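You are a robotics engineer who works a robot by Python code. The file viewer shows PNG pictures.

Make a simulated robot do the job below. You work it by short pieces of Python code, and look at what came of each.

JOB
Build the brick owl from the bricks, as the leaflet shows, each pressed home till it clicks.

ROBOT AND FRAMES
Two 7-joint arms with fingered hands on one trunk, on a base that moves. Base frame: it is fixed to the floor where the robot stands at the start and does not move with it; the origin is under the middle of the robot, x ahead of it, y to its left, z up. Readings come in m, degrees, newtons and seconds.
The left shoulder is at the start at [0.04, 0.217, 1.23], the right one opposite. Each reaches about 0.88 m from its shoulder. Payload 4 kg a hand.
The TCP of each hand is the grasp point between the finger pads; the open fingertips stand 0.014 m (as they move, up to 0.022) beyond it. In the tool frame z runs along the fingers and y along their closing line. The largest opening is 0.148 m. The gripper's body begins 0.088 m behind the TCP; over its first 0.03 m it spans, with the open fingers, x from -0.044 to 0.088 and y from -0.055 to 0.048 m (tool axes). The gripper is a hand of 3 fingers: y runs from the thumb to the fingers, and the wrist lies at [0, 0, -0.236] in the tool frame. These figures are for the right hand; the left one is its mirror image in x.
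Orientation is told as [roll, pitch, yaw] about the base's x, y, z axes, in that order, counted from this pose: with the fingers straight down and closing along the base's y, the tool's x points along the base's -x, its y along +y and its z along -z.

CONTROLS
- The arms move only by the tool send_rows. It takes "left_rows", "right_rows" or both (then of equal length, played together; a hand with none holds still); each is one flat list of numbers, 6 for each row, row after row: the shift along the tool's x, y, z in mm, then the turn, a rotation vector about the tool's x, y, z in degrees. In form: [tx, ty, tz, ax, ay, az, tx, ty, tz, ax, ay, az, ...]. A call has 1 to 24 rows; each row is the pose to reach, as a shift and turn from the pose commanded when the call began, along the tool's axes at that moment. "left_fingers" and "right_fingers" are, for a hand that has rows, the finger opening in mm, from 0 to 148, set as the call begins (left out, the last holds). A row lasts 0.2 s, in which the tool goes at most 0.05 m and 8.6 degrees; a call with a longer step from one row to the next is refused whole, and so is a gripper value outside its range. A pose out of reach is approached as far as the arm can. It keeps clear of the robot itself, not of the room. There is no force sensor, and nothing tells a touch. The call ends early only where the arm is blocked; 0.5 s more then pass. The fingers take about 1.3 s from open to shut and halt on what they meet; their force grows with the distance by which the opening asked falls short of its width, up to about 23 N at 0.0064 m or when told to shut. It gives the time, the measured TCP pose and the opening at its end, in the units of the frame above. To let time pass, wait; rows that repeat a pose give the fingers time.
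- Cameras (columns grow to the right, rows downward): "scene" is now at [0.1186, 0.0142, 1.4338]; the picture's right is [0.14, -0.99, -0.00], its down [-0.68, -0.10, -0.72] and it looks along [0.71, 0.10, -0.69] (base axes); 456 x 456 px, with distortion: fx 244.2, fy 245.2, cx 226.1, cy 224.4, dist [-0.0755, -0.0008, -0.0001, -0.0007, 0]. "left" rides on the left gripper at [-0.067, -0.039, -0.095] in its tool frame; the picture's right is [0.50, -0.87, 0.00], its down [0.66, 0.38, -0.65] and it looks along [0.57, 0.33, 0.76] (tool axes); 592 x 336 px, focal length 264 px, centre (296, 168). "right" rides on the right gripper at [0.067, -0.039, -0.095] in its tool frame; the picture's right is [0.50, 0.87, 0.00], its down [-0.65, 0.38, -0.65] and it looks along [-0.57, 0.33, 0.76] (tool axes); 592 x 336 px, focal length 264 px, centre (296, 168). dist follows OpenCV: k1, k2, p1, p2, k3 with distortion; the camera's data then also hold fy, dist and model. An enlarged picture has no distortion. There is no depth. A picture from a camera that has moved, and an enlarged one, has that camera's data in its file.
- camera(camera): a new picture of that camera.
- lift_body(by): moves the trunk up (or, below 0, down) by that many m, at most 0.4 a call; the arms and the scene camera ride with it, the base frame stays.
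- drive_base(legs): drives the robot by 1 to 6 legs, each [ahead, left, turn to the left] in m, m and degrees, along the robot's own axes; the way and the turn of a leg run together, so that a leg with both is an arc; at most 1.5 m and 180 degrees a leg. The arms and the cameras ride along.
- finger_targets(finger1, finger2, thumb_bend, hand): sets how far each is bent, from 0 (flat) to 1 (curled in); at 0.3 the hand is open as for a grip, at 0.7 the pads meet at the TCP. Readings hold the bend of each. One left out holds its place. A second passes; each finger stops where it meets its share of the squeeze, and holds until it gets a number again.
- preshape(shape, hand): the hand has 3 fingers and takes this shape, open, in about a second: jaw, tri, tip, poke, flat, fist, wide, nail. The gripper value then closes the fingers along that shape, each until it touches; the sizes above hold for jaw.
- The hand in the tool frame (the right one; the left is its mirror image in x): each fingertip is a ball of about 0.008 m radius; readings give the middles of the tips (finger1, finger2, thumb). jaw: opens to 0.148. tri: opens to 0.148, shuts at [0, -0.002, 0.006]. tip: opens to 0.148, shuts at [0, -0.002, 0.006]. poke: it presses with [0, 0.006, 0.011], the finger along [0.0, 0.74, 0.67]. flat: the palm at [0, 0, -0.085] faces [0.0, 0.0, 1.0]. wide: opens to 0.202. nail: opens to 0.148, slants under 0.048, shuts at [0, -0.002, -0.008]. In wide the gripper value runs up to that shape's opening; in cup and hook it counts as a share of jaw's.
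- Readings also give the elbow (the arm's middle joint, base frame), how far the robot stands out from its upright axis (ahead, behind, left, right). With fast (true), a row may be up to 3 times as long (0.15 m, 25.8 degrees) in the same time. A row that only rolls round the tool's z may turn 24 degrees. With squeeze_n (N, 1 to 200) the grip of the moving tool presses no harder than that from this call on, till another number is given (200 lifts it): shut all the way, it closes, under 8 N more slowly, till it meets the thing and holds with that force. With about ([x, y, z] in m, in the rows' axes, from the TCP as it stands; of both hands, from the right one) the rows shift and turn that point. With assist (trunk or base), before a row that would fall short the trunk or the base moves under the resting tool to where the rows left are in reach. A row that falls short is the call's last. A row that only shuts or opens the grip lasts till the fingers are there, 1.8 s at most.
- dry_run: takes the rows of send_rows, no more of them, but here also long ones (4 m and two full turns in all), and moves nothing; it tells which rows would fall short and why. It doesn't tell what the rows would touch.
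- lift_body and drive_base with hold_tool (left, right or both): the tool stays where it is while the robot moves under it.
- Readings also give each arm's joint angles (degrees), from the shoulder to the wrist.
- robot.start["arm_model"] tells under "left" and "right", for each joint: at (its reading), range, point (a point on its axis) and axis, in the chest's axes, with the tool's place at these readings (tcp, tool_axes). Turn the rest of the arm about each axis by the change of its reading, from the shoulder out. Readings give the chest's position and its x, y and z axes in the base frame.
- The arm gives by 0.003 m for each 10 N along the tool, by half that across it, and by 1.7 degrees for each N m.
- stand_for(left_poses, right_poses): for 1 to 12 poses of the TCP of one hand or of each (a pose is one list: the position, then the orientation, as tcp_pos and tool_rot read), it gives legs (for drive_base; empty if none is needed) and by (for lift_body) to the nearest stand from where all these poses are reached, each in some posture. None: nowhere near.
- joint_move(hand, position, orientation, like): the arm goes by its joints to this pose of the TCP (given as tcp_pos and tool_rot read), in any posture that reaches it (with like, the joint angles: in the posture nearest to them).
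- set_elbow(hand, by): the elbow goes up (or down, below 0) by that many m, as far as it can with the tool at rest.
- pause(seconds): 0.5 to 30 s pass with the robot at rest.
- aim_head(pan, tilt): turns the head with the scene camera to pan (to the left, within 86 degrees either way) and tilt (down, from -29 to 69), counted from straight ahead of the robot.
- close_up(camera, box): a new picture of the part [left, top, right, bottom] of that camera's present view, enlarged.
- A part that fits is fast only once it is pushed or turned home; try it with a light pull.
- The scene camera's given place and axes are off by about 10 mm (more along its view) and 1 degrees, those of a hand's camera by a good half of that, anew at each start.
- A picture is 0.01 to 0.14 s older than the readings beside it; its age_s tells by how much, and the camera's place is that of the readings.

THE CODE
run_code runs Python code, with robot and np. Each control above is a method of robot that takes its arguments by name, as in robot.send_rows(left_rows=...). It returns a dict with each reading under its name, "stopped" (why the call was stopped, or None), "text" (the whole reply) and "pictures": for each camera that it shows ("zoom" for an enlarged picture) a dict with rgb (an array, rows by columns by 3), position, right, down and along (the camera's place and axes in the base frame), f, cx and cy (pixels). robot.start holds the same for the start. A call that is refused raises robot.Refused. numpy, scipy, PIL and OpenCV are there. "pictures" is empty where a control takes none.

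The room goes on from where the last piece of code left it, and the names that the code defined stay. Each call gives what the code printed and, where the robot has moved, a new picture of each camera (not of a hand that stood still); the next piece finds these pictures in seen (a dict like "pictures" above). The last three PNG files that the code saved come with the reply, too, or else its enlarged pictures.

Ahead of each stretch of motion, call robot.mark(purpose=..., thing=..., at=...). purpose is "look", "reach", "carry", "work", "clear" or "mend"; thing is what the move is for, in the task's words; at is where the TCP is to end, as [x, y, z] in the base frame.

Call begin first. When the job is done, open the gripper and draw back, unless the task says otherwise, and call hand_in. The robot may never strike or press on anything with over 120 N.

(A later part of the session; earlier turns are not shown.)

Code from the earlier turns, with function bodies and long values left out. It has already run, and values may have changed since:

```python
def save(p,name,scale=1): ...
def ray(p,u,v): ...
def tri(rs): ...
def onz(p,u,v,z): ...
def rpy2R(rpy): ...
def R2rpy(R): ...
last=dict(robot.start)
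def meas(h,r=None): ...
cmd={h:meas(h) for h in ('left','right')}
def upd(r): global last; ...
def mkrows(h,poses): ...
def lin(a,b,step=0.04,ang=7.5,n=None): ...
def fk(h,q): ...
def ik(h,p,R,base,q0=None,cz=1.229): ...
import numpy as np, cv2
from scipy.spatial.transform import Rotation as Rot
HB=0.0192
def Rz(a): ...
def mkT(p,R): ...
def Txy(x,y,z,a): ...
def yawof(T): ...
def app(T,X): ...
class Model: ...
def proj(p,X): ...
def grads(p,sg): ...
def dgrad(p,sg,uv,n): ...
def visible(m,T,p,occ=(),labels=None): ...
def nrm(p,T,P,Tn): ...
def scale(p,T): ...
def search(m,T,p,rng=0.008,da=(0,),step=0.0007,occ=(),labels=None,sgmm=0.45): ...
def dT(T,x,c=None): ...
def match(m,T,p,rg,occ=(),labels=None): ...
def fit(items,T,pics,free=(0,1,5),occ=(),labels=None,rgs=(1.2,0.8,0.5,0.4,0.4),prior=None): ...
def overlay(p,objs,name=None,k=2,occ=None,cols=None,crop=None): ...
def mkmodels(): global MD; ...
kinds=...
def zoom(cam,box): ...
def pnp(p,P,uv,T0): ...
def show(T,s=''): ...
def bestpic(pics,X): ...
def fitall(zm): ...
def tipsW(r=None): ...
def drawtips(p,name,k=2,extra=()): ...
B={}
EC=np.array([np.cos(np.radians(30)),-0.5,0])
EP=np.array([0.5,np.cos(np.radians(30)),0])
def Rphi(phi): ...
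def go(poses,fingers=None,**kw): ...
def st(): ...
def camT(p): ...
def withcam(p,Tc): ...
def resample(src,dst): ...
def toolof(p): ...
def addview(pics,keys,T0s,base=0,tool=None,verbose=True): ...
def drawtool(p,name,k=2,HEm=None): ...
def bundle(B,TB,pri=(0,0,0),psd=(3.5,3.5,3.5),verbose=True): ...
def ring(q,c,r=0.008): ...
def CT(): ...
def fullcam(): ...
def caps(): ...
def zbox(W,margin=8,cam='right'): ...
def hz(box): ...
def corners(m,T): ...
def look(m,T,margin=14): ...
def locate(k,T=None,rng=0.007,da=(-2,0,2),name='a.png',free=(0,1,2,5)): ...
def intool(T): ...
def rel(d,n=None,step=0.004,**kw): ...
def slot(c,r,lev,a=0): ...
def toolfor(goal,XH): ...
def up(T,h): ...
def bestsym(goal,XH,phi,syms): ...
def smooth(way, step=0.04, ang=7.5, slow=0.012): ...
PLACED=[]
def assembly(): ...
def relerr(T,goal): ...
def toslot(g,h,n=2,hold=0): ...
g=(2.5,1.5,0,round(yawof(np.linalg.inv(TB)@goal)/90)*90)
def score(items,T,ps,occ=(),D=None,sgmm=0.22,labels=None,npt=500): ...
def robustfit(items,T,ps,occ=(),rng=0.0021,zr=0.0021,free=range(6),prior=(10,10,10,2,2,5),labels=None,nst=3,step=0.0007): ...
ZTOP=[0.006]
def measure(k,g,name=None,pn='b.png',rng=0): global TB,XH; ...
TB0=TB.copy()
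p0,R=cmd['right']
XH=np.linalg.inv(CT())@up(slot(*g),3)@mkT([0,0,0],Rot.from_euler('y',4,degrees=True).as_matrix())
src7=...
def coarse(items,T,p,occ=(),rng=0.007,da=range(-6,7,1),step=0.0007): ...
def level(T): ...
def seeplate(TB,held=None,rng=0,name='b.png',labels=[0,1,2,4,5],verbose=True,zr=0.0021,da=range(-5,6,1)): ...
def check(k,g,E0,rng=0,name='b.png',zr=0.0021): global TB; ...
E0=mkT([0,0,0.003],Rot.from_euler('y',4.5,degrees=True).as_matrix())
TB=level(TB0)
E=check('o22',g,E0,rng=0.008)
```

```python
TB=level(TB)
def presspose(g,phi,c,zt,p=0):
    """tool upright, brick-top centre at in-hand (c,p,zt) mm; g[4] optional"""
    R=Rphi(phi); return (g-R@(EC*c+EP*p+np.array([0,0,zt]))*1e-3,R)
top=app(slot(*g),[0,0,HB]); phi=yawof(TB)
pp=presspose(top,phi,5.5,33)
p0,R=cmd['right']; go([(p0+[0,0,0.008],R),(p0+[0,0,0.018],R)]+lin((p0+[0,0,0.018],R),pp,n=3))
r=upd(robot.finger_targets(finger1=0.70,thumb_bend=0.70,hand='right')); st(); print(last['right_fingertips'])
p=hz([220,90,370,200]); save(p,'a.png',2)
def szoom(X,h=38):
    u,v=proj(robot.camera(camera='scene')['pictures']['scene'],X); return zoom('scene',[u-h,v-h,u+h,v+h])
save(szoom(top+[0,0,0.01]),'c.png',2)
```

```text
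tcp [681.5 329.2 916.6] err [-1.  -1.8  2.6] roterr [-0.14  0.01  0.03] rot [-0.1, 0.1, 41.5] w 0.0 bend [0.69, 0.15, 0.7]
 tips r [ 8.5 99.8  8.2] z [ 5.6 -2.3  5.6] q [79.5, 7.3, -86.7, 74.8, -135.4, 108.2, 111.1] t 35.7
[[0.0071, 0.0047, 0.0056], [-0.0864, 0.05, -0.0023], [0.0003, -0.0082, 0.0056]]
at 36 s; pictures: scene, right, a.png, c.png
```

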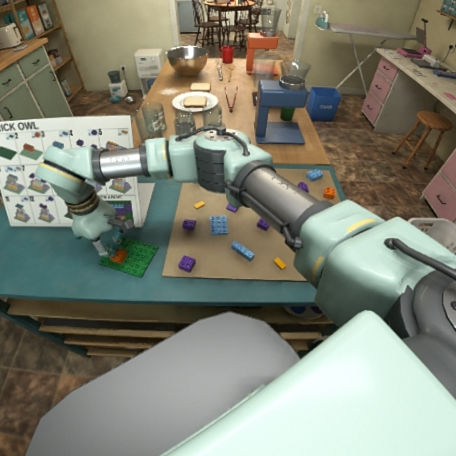

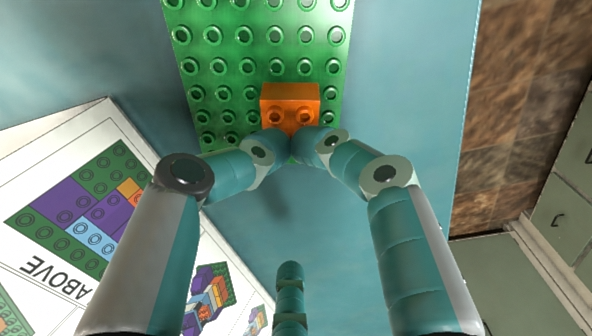

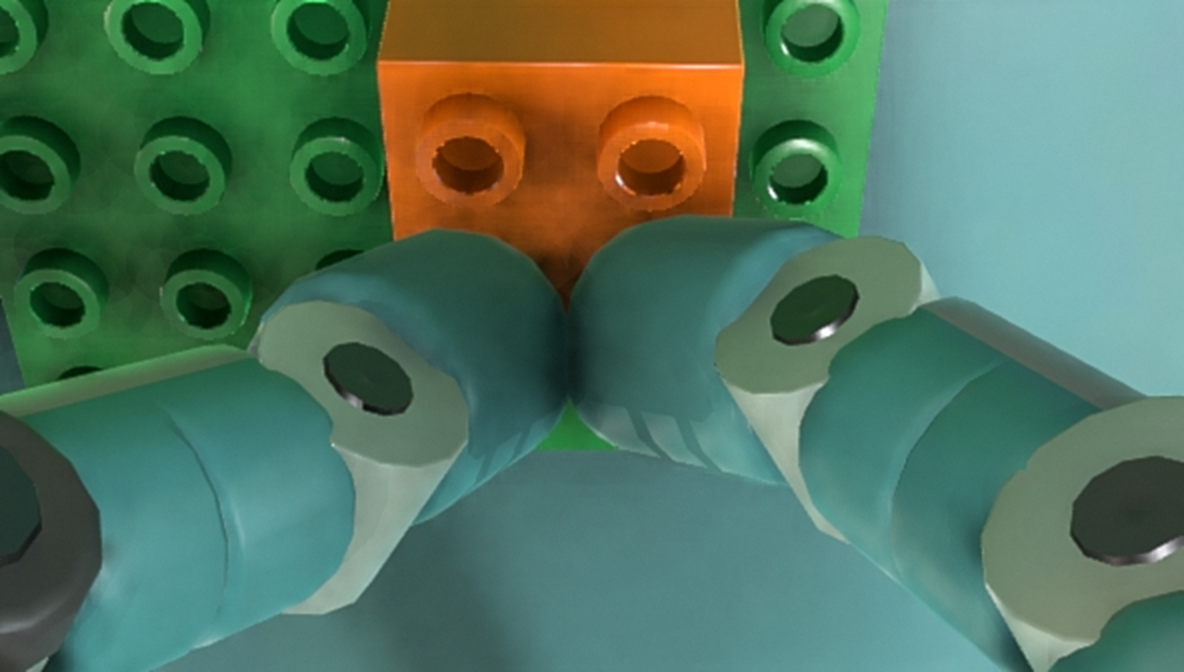

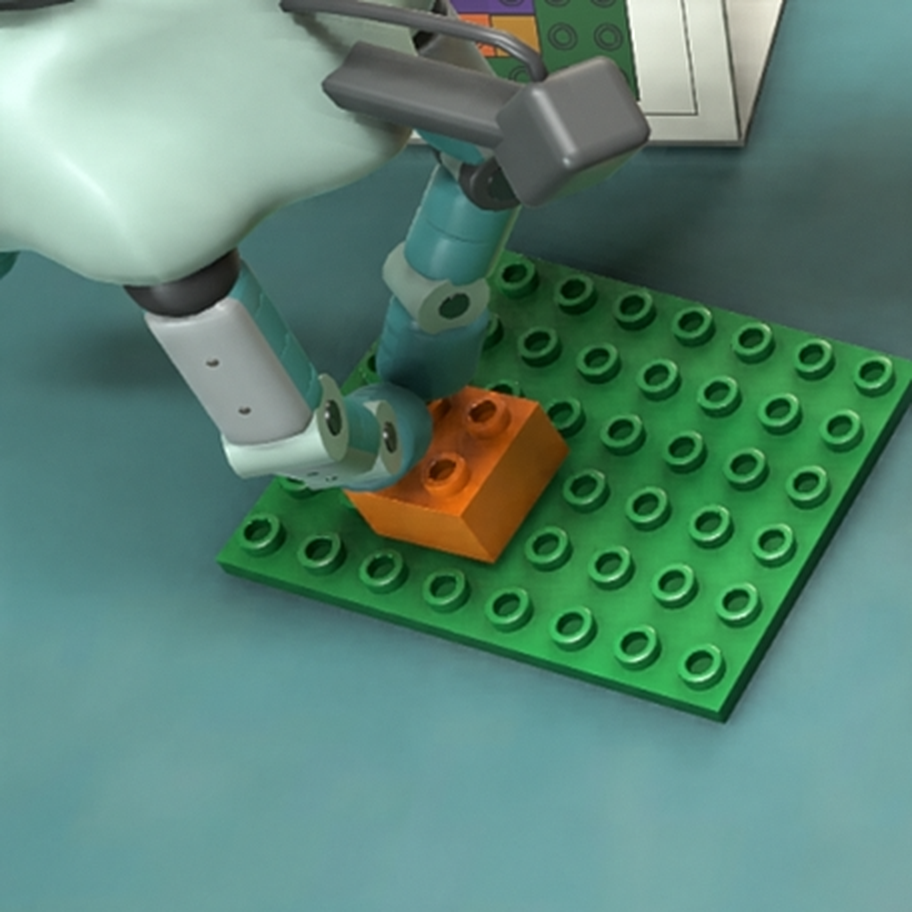

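```python
TB0=TB.copy()
E=check('o22',g,E,name=None); TB=level(TB); TB0=TB.copy()
top=app(slot(*g),[0,0,HB])
a=presspose(top,phi,2.5,29); b=presspose(top,phi,2.5,18)
go([a]+lin(a,b,step=0.003)+[b]); st()
TB=up(TB0,-4); E=check('o22',g,np.eye(4),zr=0.0049); print('force ~',(TB0[2,3]-TB[2,3])/0.0003); intool(slot(*g)@E@Txy(0,0,HB,0))
```

```text
plate [691.34 305.66 855.42] [  -0.09    0.15 -108.42]
   {'n': 874, 'N': 884, 'med': 0.069, 'inl': 0.82, 'sd': array([0.03, 0.04, 0.09, 0.14, 0.11, 0.04]), 'score': 0.236}
o22 {'n': 231, 'N': 234, 'med': 0.049, 'inl': 0.94, 'sd': array([0.14, 0.12, 0.28, 0.25, 0.34, 0.29]), 'score': 0.279}
  brick vs slot: mm [-0.26  0.05  3.21] deg [ 0.8   5.02 -0.04]
tcp [680.5 326.2 904.6] err [-1.5 -2.1  6.2] roterr [-0.28  0.02  0.03] rot [-0.2, 0.2, 41.5] w 0.0 bend [0.7, 0.15, 0.69]
 tips r [ 8.8 99.8  8.4] z [ 6.1 -2.3  6. ] q [78.3, 7.4, -87.0, 74.6, -135.9, 107.3, 111.3] t 37.6
plate [692.46 306.01 851.18] [  -0.06    0.11 -108.43]
   {'n': 954, 'N': 968, 'med': 0.069, 'inl': 0.79, 'sd': array([0.03, 0.03, 0.07, 0.08, 0.1 , 0.03]), 'score': 0.242}
o22 {'n': 154, 'N': 154, 'med': 0.036, 'inl': 0.94, 'sd': array([0.15, 0.15, 0.35, 0.25, 0.39, 0.32]), 'score': 0.264}
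  brick vs slot: mm [0.04 0.13 0.76] deg [ 1.13 -0.53  0.09]
force ~ 14.14249262886506
  in hand: c 2.00 p -1.22 z 21.44 | lean c 0.64 p -1.19 | x-axis 179.82
at 38 s; pictures: scene, right, b.png
```

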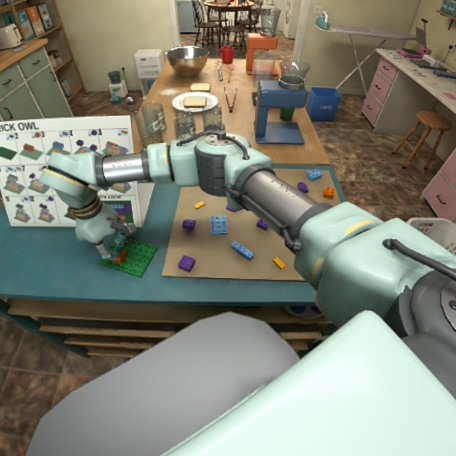

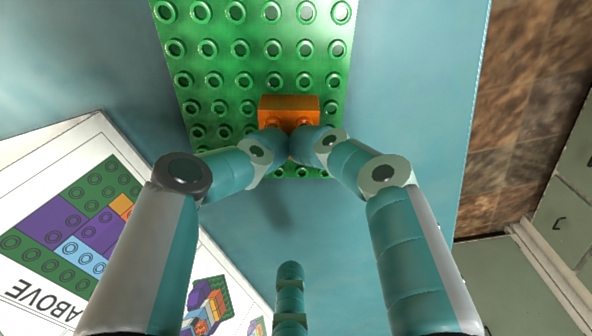

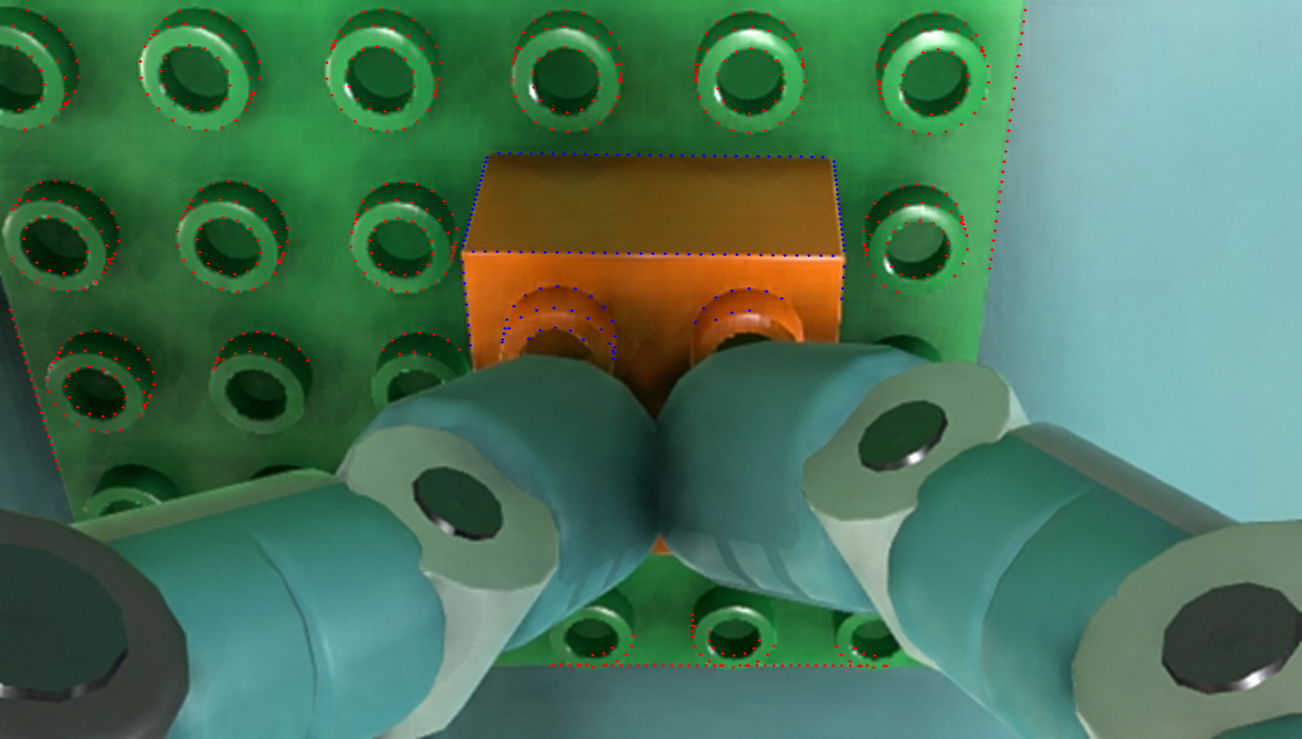

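```python
a=cmd['right']; b=presspose(top,phi,2.5,12.5)
go(lin(a,b,step=0.003)+[b]); st()
TB=up(TB,-4); E=check('o22',g,np.eye(4),zr=0.0035); print('force ~',(TB0[2,3]-TB[2,3])/0.0003); intool(slot(*g)@E@Txy(0,0,HB,0))
```

```text
tcp [678.7 328.4 902.5] err [-3.3  0.1  9.6] roterr [-0.22 -0.06  0.03] rot [-0.2, 0.1, 41.5] w 0.0 bend [0.71, 0.15, 0.67]
 tips r [ 5.7 99.8 10.1] z [ 4.9 -2.3  2.8] q [78.0, 7.2, -87.0, 74.1, -135.9, 106.9, 111.2] t 38.9
plate [692.6  305.45 848.34] [  -0.06   -0.01 -108.63]
   {'n': 905, 'N': 922, 'med': 0.07, 'inl': 0.77, 'sd': array([0.03, 0.03, 0.07, 0.08, 0.1 , 0.04]), 'score': 0.244}
o22 {'n': 143, 'N': 144, 'med': 0.043, 'inl': 0.93, 'sd': array([0.15, 0.16, 0.37, 0.26, 0.42, 0.33]), 'score': 0.259}
  brick vs slot: mm [0.05 0.11 0.69] deg [ 0.19 -0.88  0.08]
force ~ 23.63247139345437
  in hand: c 2.48 p -1.30 z 18.89 | lean c 0.88 p -0.25 | x-axis -179.97
at 39 s; pictures: scene, b.png
```

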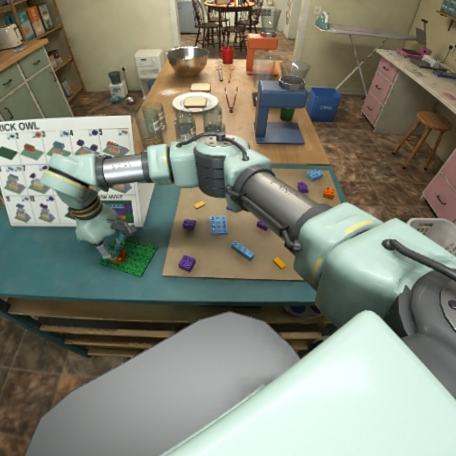

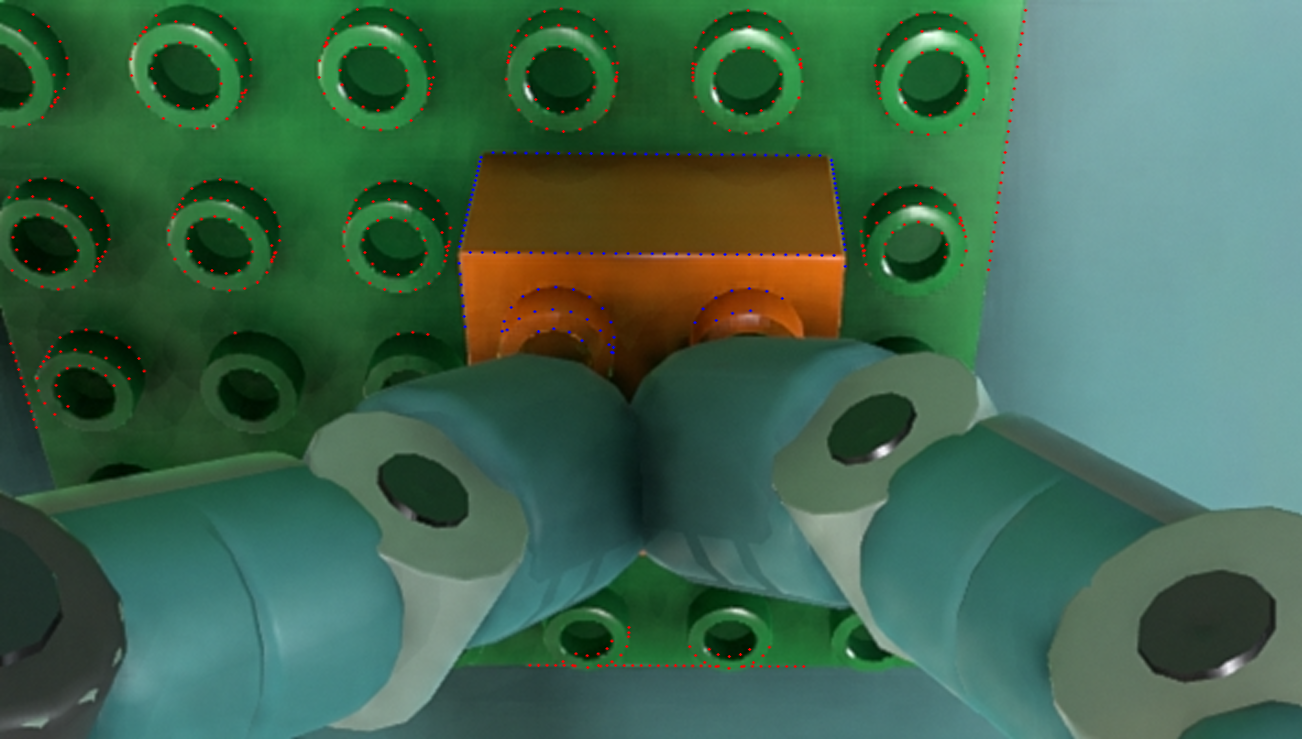

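```python
robot.mark(purpose='clear',thing='orange 2x2 brick',at=[float(x) for x in top+[0,0,0.07]])
a=cmd['right']; b=presspose(top,phi,2.5,30); c=presspose(top,phi,16,70)
go(lin(a,b,step=0.007)+lin(b,c,step=0.02)+[c]); st()
TB=TB0.copy(); E=check('o22',g,np.eye(4),rng=0.004)
pA=look(MD['b22'],slot(*g),10); TBA=TB.copy()
sA=szoom(top,38); save(sA,'c.png',2.5)
```

```text
tcp [685.2 339.3 952.8] err [-1.1 -1.8  2.4] roterr [-0.14  0.01  0.03] rot [-0.1, 0.1, 41.5] w 0.0 bend [0.7, 0.15, 0.7]
 tips r [ 8.3 99.8  9. ] z [ 6.6 -2.3  5.8] q [83.6, 5.9, -86.3, 72.5, -133.1, 110.7, 108.8] t 40.7
plate [693.96 304.58 855.52] [  -0.04    0.07 -108.41]
   {'n': 1342, 'N': 1359, 'med': 0.061, 'inl': 0.84, 'sd': array([0.04, 0.04, 0.12, 0.1 , 0.11, 0.03]), 'score': 0.234}
o22 {'n': 399, 'N': 400, 'med': 0.056, 'inl': 0.93, 'sd': array([0.12, 0.11, 0.23, 0.22, 0.32, 0.15]), 'score': 0.292}
  brick vs slot: mm [ 0.1   0.   -0.01] deg [-0.08 -0.   -0.11]
at 41 s; pictures: scene, right, b.png, c.png
```

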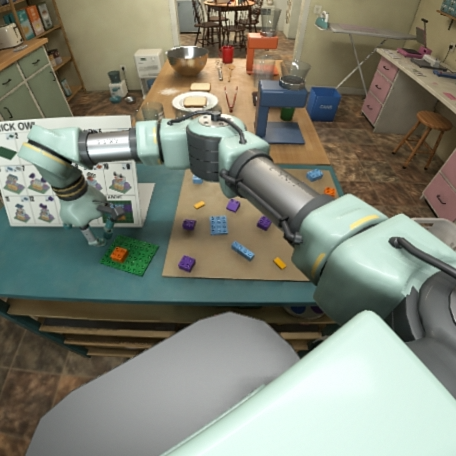

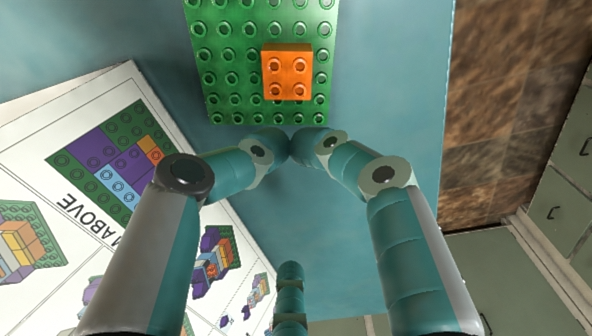

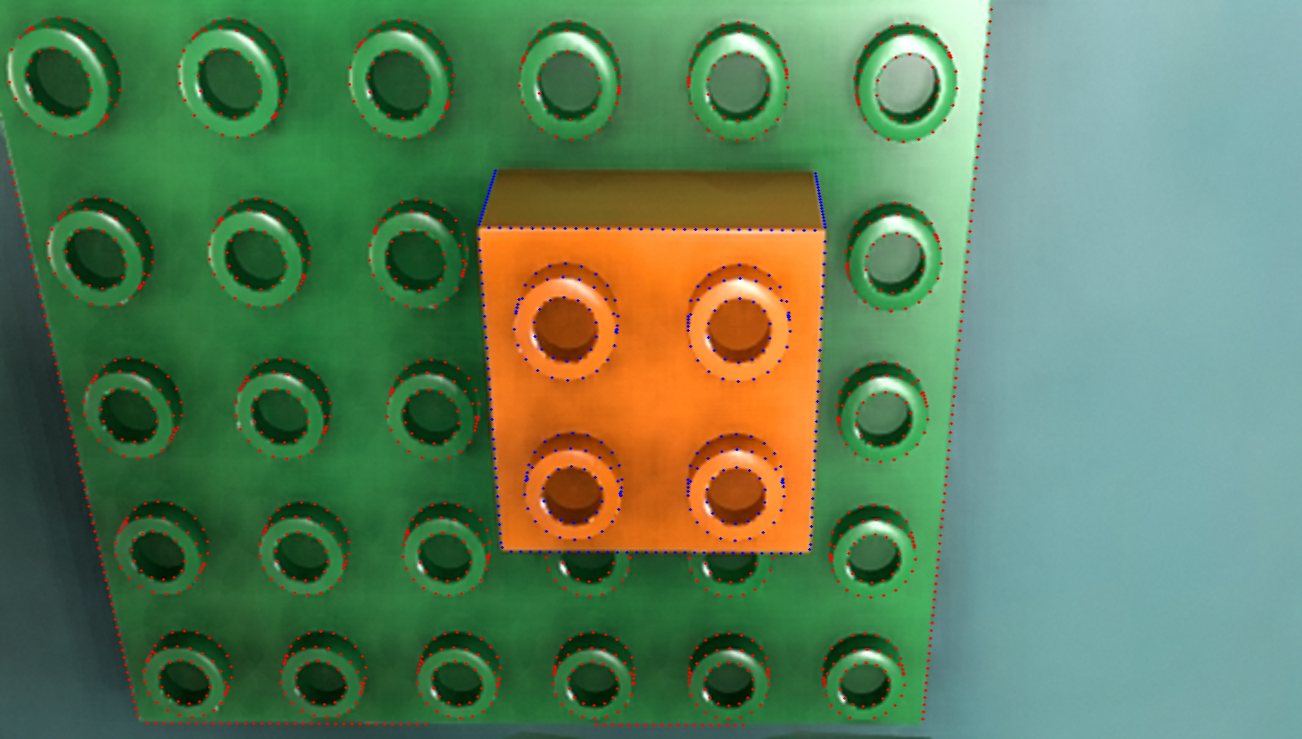

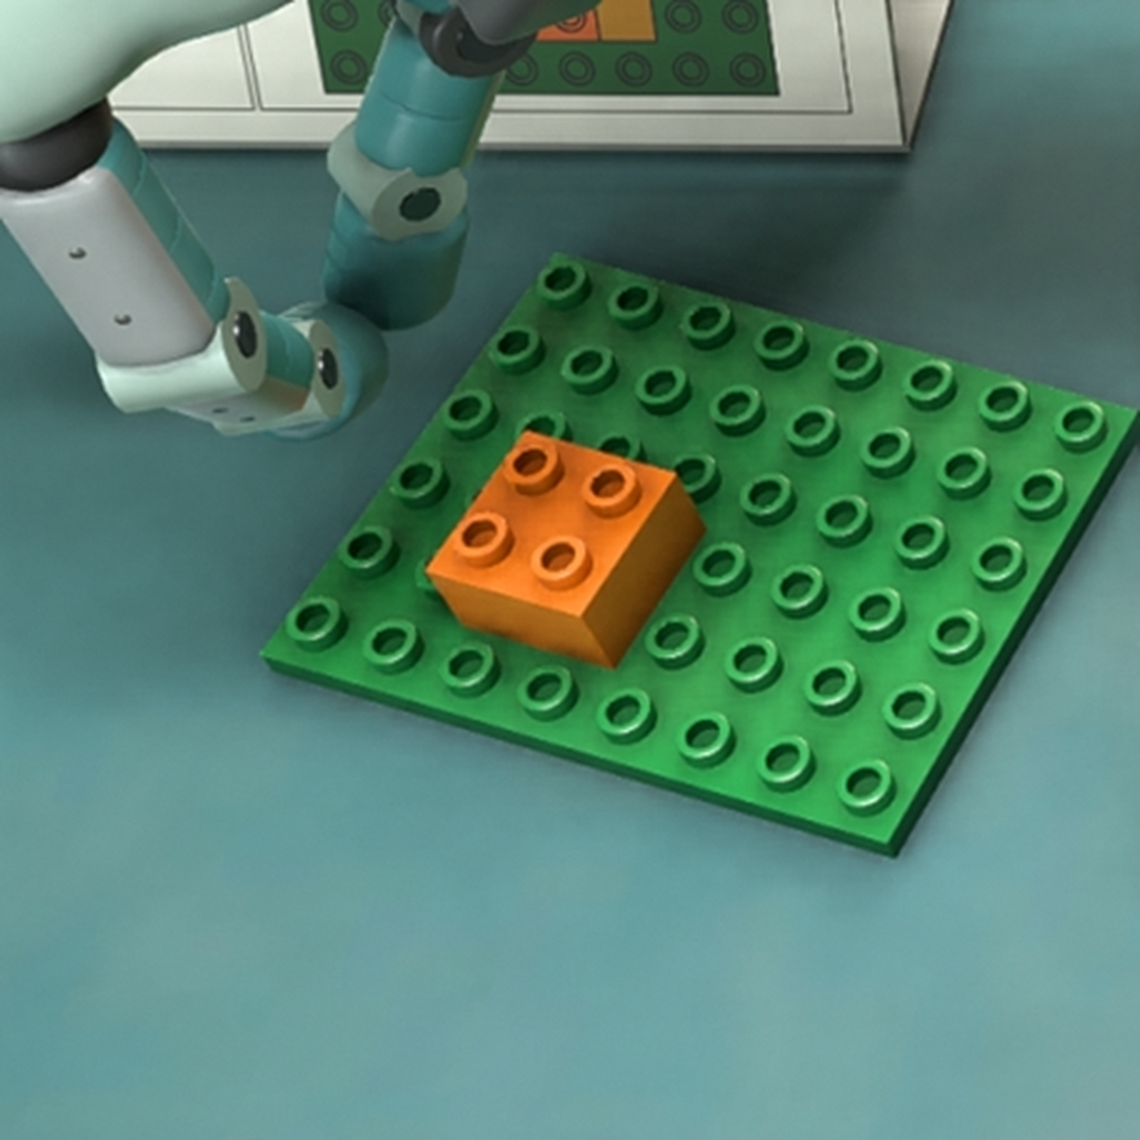

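```python
PLACED.append(('o22',np.linalg.inv(TB)@slot(*g))); TB=level(TB); ZTOP[0]=0.025
src8=r'''
def bend(r): return float(0.3+(82-r)/185)
def fing(r,f2=None,rt=None):
    a=dict(finger1=bend(r),thumb_bend=bend(r if rt is None else rt),hand='right')
    if f2 is not None: a['finger2']=f2
    return upd(robot.finger_targets(**a))
def curphi():
    e=cmd['right'][1]@EC; a=np.degrees(np.arctan2(e[1],e[0])); return a
def graspose(T,phi,c,zin,off=(0,0)):
    return presspose(app(T,[off[0]*1e-3,off[1]*1e-3,0]),phi,c,zin)
def hi(pose,h): return (pose[0]+[0,0,h*1e-3],pose[1])
def atz(pose,z): return (np.r_[pose[0][:2],z],pose[1])
def clearance(pose,rs,skip=()):
    """least gap (mm) of the three fingers to the loose bricks"""
    T=mkT(*pose); out=[]
    for u,(r,z) in zip([(0.866,0.5),(-0.866,0.5),(0,-1)],rs):
        u=np.r_[u,0]; s=np.radians(np.clip(48-0.45*(r-8),-20,48))
        a=u*(r+3)*1e-3+[0,0,(z+1)*1e-3]; b=a+0.024*(u*np.sin(s)+[0,0,-np.cos(s)]); c=u*0.045+[0,0,-0.09]
        Pts=app(T,np.array([a+(b-a)*t for t in(0,.5,1)]+[b+(c-b)*t for t in(.15,.3)])); best=(999,None)
        for k,Tk in B.items():
            if k in skip or k in dict(PLACED): continue
            m=MD[kinds[k]]; L=app(np.linalg.inv(Tk),Pts); h=m.h+0.004
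            d=np.linalg.norm(np.maximum(np.abs(L-[0,0,h/2])-[m.a,m.b,h/2],0),axis=1).min()*1000-12
            if d<best[0]: best=(round(float(d),1),k)
        out.append(best)
    return out
'''
exec(src8)
k='o22b'; phi=yawof(B[k])-180; print(phi)
gp=graspose(B[k],phi,10.5,24.3); print(clearance(gp,[(35,6),(110,-10),(35,6)],skip=[k]))
robot.mark(purpose='reach',thing='second orange 2x2 brick',at=[float(x) for x in gp[0]])
fing(35,f2=0.05)
go(smooth([cmd['right'],atz(gp,0.96),hi(gp,40)])); st()
B[k],p=locate(k); intool(B[k])
```

```text
-110.5952598503235
[(65.6, 'slopeB'), (10.1, 'slopeB'), (46.7, 'b23b')]
tcp [ 905.4 -293.2  931.1] err [-1.3 -1.1  1.9] roterr [-0.06  0.08  0.2 ] rot [0.0, 0.1, 39.6] w 0.0469 bend [0.55, 0.05, 0.55]
 tips r [ 36.1 109.2  35.8] z [  6.3 -12.2   6. ] q [79.1, 76.3, -87.5, 67.0, -119.1, 97.9, 41.1] t 47.2
o22b [ 902.64 -294.47  862.35] [ 0.   0.  69.1]
   {'n': 302, 'N': 399, 'med': 0.117, 'inl': 0.46, 'sd': array([0.06, 0.15, 0.3 , 0.18])}
  in hand: c 3.62 p 3.01 z 66.85 | lean c 0.00 p 0.00 | x-axis -179.69
at 47 s; pictures: scene, right, a.png
```

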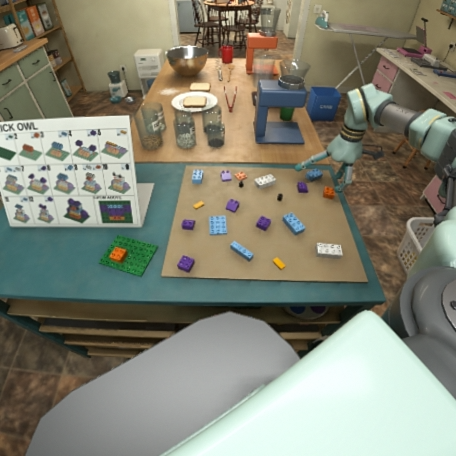

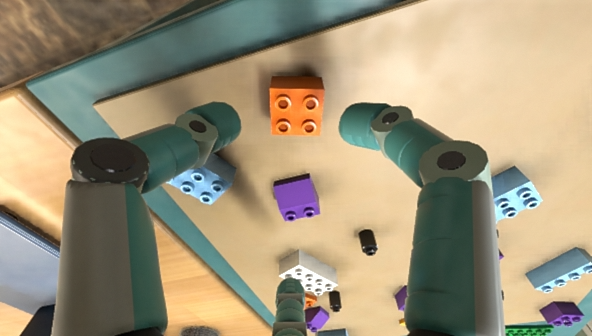

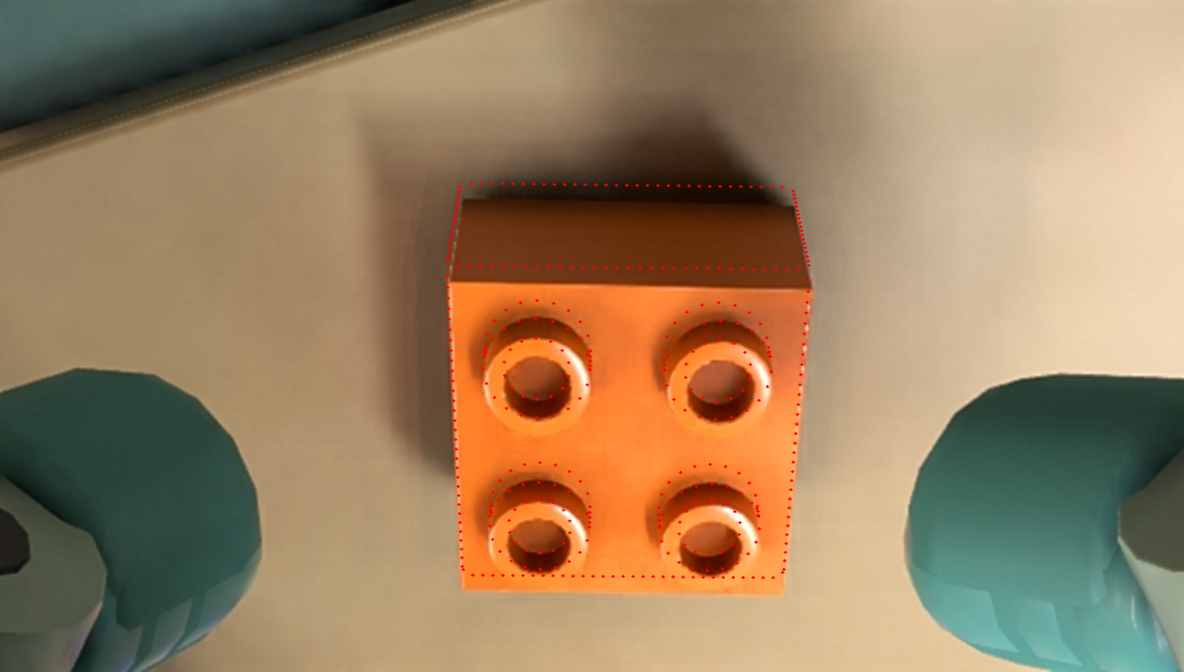

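```python
src9=r'''
def locate(k,rng=0.011,name='a.png',T=None,da=(-3,-1.5,0,1.5,3),zr=0.0035):
    m=MD[kinds[k]]; T=B[k] if T is None else T; p=look(m,T,22 if rng else 14); rnd=kinds[k]=='round'
    if rng: T=coarse([(m,np.eye(4))],T,p,rng=rng,da=(0,) if rnd else da)
    T,info=robustfit(m,T,[p],rng=0.0021,zr=zr,free=(0,1,2) if rnd else (0,1,2,5),prior=(10,10,4,1,1,5))
    show(T,k); print('  ',info)
    if name: overlay(p,[(m,T)],name,k=2)
    B[k]=T; return T,info
def inhand(k,name='a.png',rng=0.0021):
    global XH
    m=MD[kinds[k]]; T=CT()@XH; p=look(m,T,18); rnd=kinds[k]=='round'
    if not rnd: T=coarse([(m,np.eye(4))],T,p,rng=0.0028,da=range(-6,7,2))
    T,info=robustfit(m,T,[p],rng=rng,zr=0.0021,free=range(5) if rnd else range(6),prior=(10,10,10,8,8,8))
    T,info=fit(m,T,[p],free=range(5) if rnd else range(6),rgs=(0.9,0.7,0.5,0.4),prior=(10,10,10,8,8,8)); print(k,info); XH=intool(T)
    if name: overlay(p,[(m,T)],name,k=2)
    return T,info
def descend(gp):
    a=cmd['right']; m=hi(gp,24); return go(lin(a,m,step=0.02)+lin(m,gp,step=0.01)+[gp])
'''
exec(src9)
T,info=locate(k); assert info['inl']>0.65
phi=yawof(T)-180; gp=graspose(T,phi,10.5,24.3); descend(gp); st()
T,info=locate(k,rng=0,name=None); XH=intool(T)
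fing(23.3); st(); T,info=inhand(k)
```

```text
o22b [ 902.95 -293.47  863.85] [ 0.    0.   68.52]
   {'n': 389, 'N': 400, 'med': 0.079, 'inl': 0.75, 'sd': array([0.05, 0.11, 0.24, 0.14]), 'score': 0.285}
tcp [ 905.4 -285.3  889.7] err [-1.4 -1.6  1.6] roterr [-0.19  0.23 -0.02] rot [0.0, 0.3, 38.5] w 0.0469 bend [0.55, 0.05, 0.55]
 tips r [ 36.1 109.2  35.8] z [  6.3 -12.2   6. ] q [73.0, 74.2, -86.8, 65.5, -115.6, 90.8, 45.5] t 48.5
o22b [ 902.51 -293.99  864.18] [ 0.    0.   68.87]
   {'n': 388, 'N': 398, 'med': 0.084, 'inl': 0.71, 'sd': array([0.05, 0.09, 0.16, 0.15]), 'score': 0.249}
  in hand: c 11.15 p 0.22 z 23.97 | lean c 0.00 p 0.00 | x-axis 179.65
tcp [ 907.3 -284.7  890.3] err [ 0.5 -1.   2.2] roterr [-0.2   0.09  0.08] rot [-0.1, 0.2, 38.6] w 0.0298 bend [0.6, 0.05, 0.61]
 tips r [ 25.  109.2  24.5] z [  5.6 -12.2   5.2] q [73.1, 74.2, -86.8, 65.6, -115.7, 90.9, 45.5] t 49.4
o22b {'n': 336, 'N': 342, 'med': 0.098, 'inl': 0.73, 'sd': array([0.12, 0.13, 0.18, 0.24, 0.32, 0.2 ])}
  in hand: c 12.60 p -0.00 z 24.65 | lean c 0.03 p -0.03 | x-axis -178.82
at 50 s; pictures: scene, right, a.png
```

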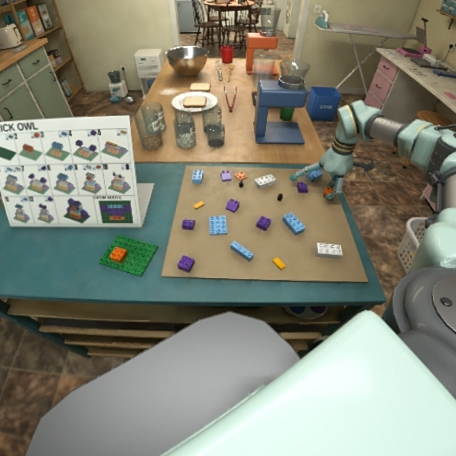

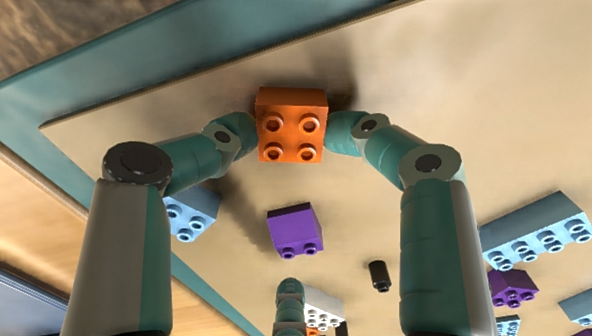

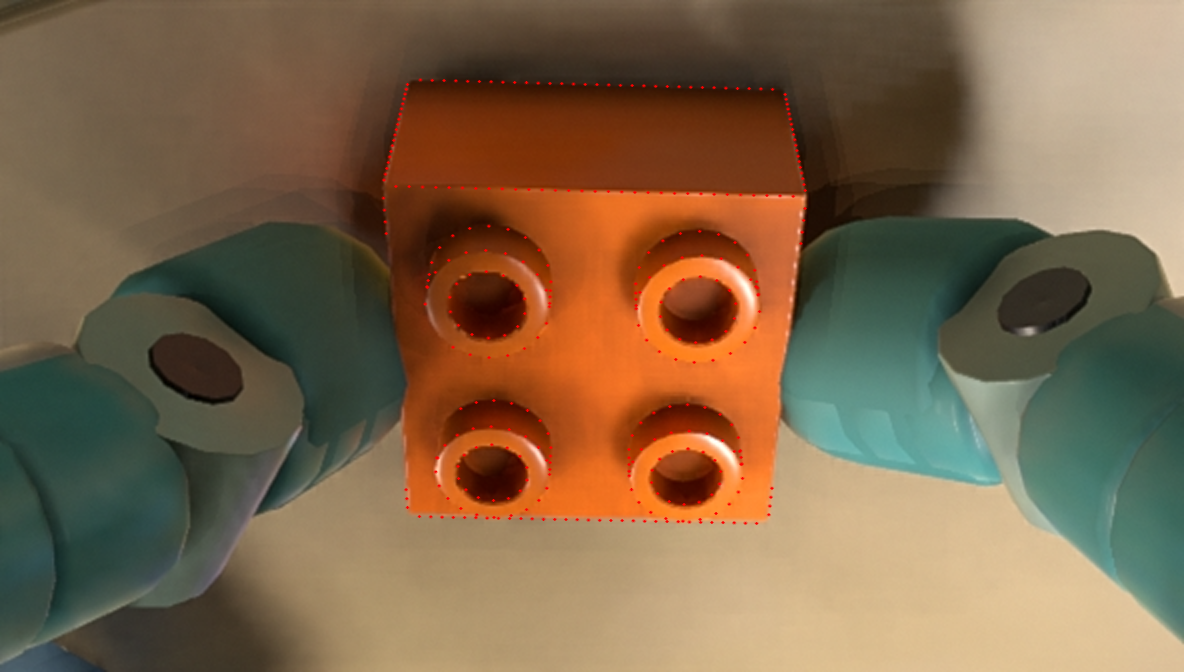

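```python
def mkg(c,r,lev,phi,syms=(0,90,180,270)):
    goal=bestsym(slot(c,r,lev),XH,phi,syms); return (c,r,lev,round(yawof(np.linalg.inv(TB)@goal)/90)*90)
def lift(k,h=40):
    p0,R=cmd['right']; go([(p0+[0,0,z*1e-3],R) for z in(4,12,25,h)]); st(); return inhand(k)
g=mkg(4.5,1.5,0,yawof(TB)); print(g)
robot.mark(purpose='carry',thing='second orange 2x2 brick',at=[float(x) for x in toolfor(slot(*g),XH)[0]])
T,info=lift(k)
```

```text
(4.5, 1.5, 0, 180)
tcp [ 906.1 -283.5  930.1] err [-0.7  0.2  2. ] roterr [-0.05  0.22 -0.02] rot [0.1, 0.2, 38.5] w 0.0283 bend [0.61, 0.05, 0.61]
 tips r [ 25.5 109.2  24.5] z [  6.3 -12.2   5.2] q [78.5, 75.7, -86.7, 68.0, -119.6, 98.1, 43.5] t 51.1
o22b {'n': 108, 'N': 347, 'med': 0.084, 'inl': 0.22, 'sd': array([0.26, 0.31, 0.52, 0.4 , 0.45, 0.51])}
  in hand: c 10.30 p -0.01 z 25.33 | lean c -0.30 p 6.24 | x-axis -172.98
at 51 s; pictures: scene, right, a.png
```

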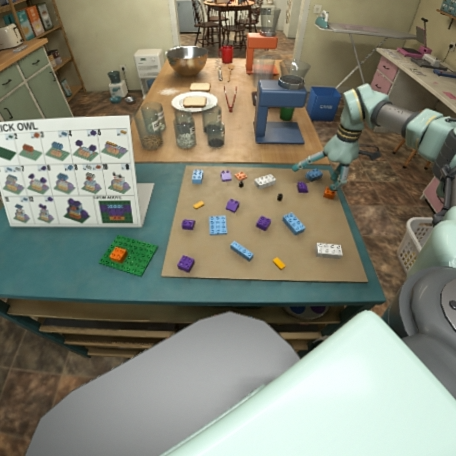

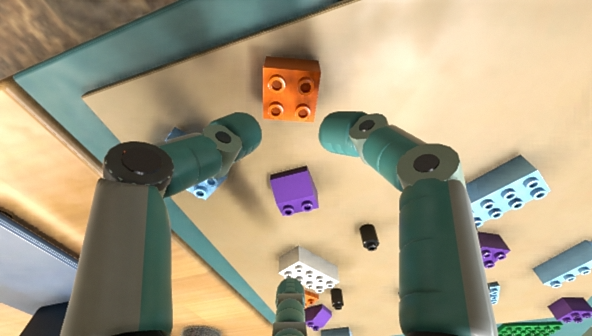

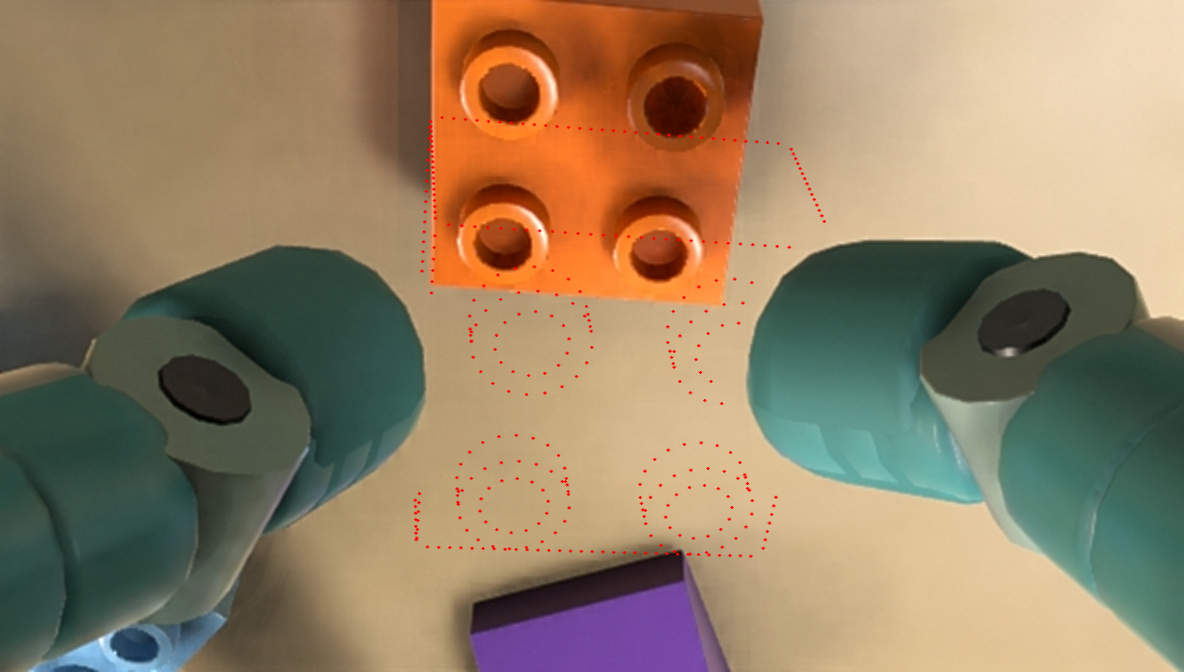

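```python
robot.mark(purpose='mend',thing='second orange 2x2 brick',at=[float(x) for x in gp[0]])
T,info=locate(k,rng=0.005); assert info['inl']>0.6
fing(34)
phi=yawof(T)-180; gp=graspose(T,phi,10.5,23.2); descend(gp); st()
T,info=locate(k,rng=0,name=None); XH=intool(T)
upd(robot.finger_targets(finger1=0.64,thumb_bend=0.64,hand='right')); st(); T,info=inhand(k)
```

```text
o22b [ 902.33 -296.89  863.71] [ 0.    0.   64.21]
   {'n': 388, 'N': 399, 'med': 0.067, 'inl': 0.79, 'sd': array([0.04, 0.08, 0.21, 0.14]), 'score': 0.266}
tcp [ 906.4 -287.7  888.8] err [-0.5 -0.3  1.9] roterr [-0.09  0.3  -0.11] rot [0.1, 0.3, 34.1] w 0.0464 bend [0.55, 0.05, 0.55]
 tips r [ 35.7 109.2  35.6] z [  6.2 -12.2   6.3] q [72.2, 74.1, -85.8, 64.8, -115.9, 91.1, 49.0] t 53.2
o22b [ 901.36 -297.27  863.7 ] [ 0.    0.   64.16]
   {'n': 386, 'N': 397, 'med': 0.087, 'inl': 0.73, 'sd': array([0.05, 0.09, 0.16, 0.14]), 'score': 0.254}
  in hand: c 11.26 p 0.70 z 23.20 | lean c 0.00 p 0.00 | x-axis -179.96
tcp [ 905.4 -288.5  889.3] err [-1.5 -1.1  2.4] roterr [-0.17  0.25 -0.01] rot [0.0, 0.3, 34.2] w 0.0233 bend [0.62, 0.05, 0.64]
 tips r [ 22.  109.2  21.7] z [  6.8 -12.2   8. ] q [72.3, 74.1, -85.9, 64.9, -116.0, 91.2, 49.0] t 54.7
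o22b {'n': 308, 'N': 316, 'med': 0.09, 'inl': 0.76, 'sd': array([0.12, 0.12, 0.18, 0.24, 0.31, 0.22])}
  in hand: c 11.49 p 0.39 z 23.58 | lean c 0.30 p 0.32 | x-axis -179.18
at 55 s; pictures: scene, right, a.png
```

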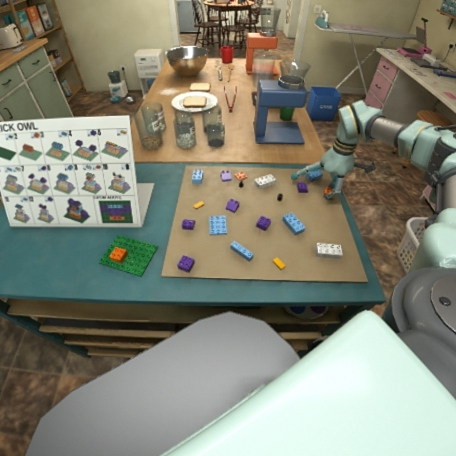

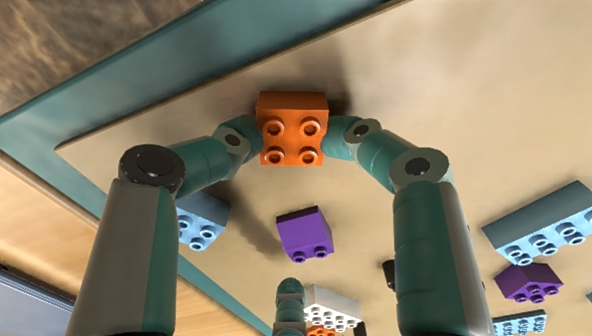

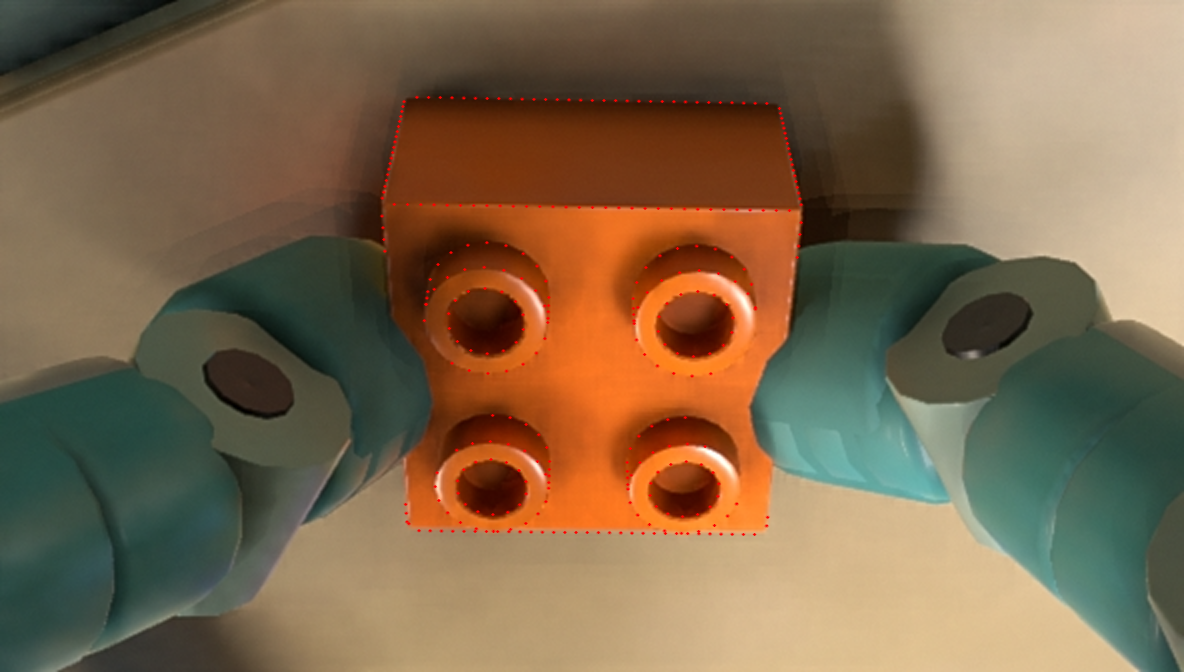

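```python
robot.mark(purpose='carry',thing='second orange 2x2 brick',at=[float(x) for x in toolfor(slot(*g),XH)[0]])
T,info=lift(k)
```

```text
tcp [ 906.2 -288.2  928.4] err [-0.7 -0.8  1.5] roterr [-0.11  0.17 -0.01] rot [0.0, 0.2, 34.2] w 0.0207 bend [0.62, 0.05, 0.63]
 tips r [ 21.4 109.2  18.1] z [  6.9 -12.2   6.1] q [77.7, 75.7, -85.7, 67.1, -119.8, 98.3, 46.8] t 56.3
o22b {'n': 268, 'N': 276, 'med': 0.064, 'inl': 0.74, 'sd': array([0.11, 0.11, 0.19, 0.22, 0.29, 0.23])}
  in hand: c 10.97 p -0.47 z 23.70 | lean c -0.30 p 4.32 | x-axis 177.45
at 56 s; pictures: scene, right, a.png
```

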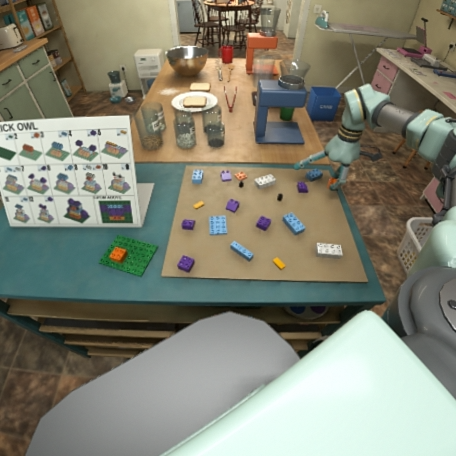

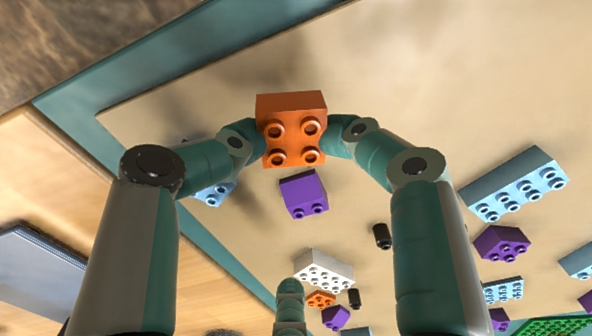

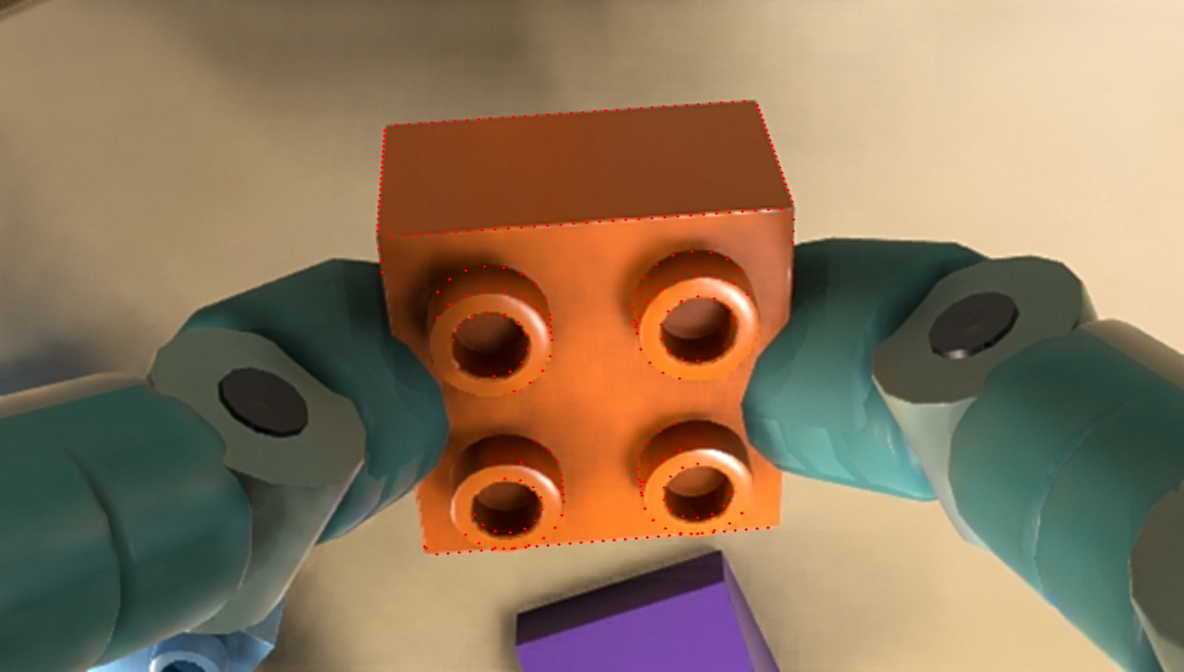

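```python
src10=r'''
def sloto(g,h,off=(0,0)):
    T=up(slot(*g),h); T[:3,3]+=TB[:3,:3]@np.array([off[0],off[1],0])*1e-3; return T
def measure(k,g,name=None,pn='b.png',rng=0,zr=0.0021):
    global XH,TB
    T,info=inhand(k,name=name,rng=0.0014)
    TB=seeplate(TB,(MD[kinds[k]],T),rng=rng,name=pn,zr=zr)
    E=np.linalg.inv(slot(*g[:3],0))@T@Txy(0,0,0,-g[3])
    print('  brick vs slot (plate axes): mm',(E[:3,3]*1000).round(2),'deg',Rot.from_matrix(E[:3,:3]).as_rotvec(degrees=True).round(2))
    return T,E
def toslot(g,h,off=(0,0),n=2,hold=1):
    ps=lin(cmd['right'],toolfor(sloto(g,h,off),XH),n=n); return go(ps+[ps[-1]]*hold)
def carry(g,h1,h2,off,zs=0.0):
    a=cmd['right']; b=toolfor(sloto(g,h1,off),XH); c=toolfor(sloto(g,h2,off),XH)
    z=max(a[0][2],b[0][2],zs); way=[a]+([atz(a,z)] if z>a[0][2]+0.003 else [])+[atz(b,z),c]
    ps=smooth(way); return go(ps+[ps[-1]]*2)
'''
exec(src10)
g=mkg(4.5,1.5,0,yawof(TB))
carry(g,45,14,(5,0)); st()
T,E=measure(k,g,rng=0.006)
```

```text
tcp [676.3 297.5 900.2] err [-1.  -1.9  1.2] roterr [ 0.21 -0.09  0.01] rot [4.0, 1.7, 39.1] w 0.0207 bend [0.62, 0.05, 0.63]
 tips r [ 21.4 109.2  18.1] z [  6.9 -12.2   6.1] q [76.9, 13.9, -86.4, 82.2, -131.8, 103.9, 116.1] t 61.4
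o22b {'n': 285, 'N': 287, 'med': 0.068, 'inl': 0.83, 'sd': array([0.1 , 0.11, 0.17, 0.21, 0.29, 0.22])}
  in hand: c 11.44 p -0.56 z 22.66 | lean c -0.16 p 4.32 | x-axis 177.43
plate [694.11 304.19 856.6 ] [   0.01   -0.19 -108.42]
   {'n': 1859, 'N': 1953, 'med': 0.085, 'inl': 0.77, 'sd': array([0.02, 0.02, 0.04, 0.04, 0.05, 0.02]), 'score': 0.282}
  brick vs slot (plate axes): mm [ 5.23 -0.11 13.88] deg [-0.01  0.33  0.02]
at 61 s; pictures: scene, right, b.png
```

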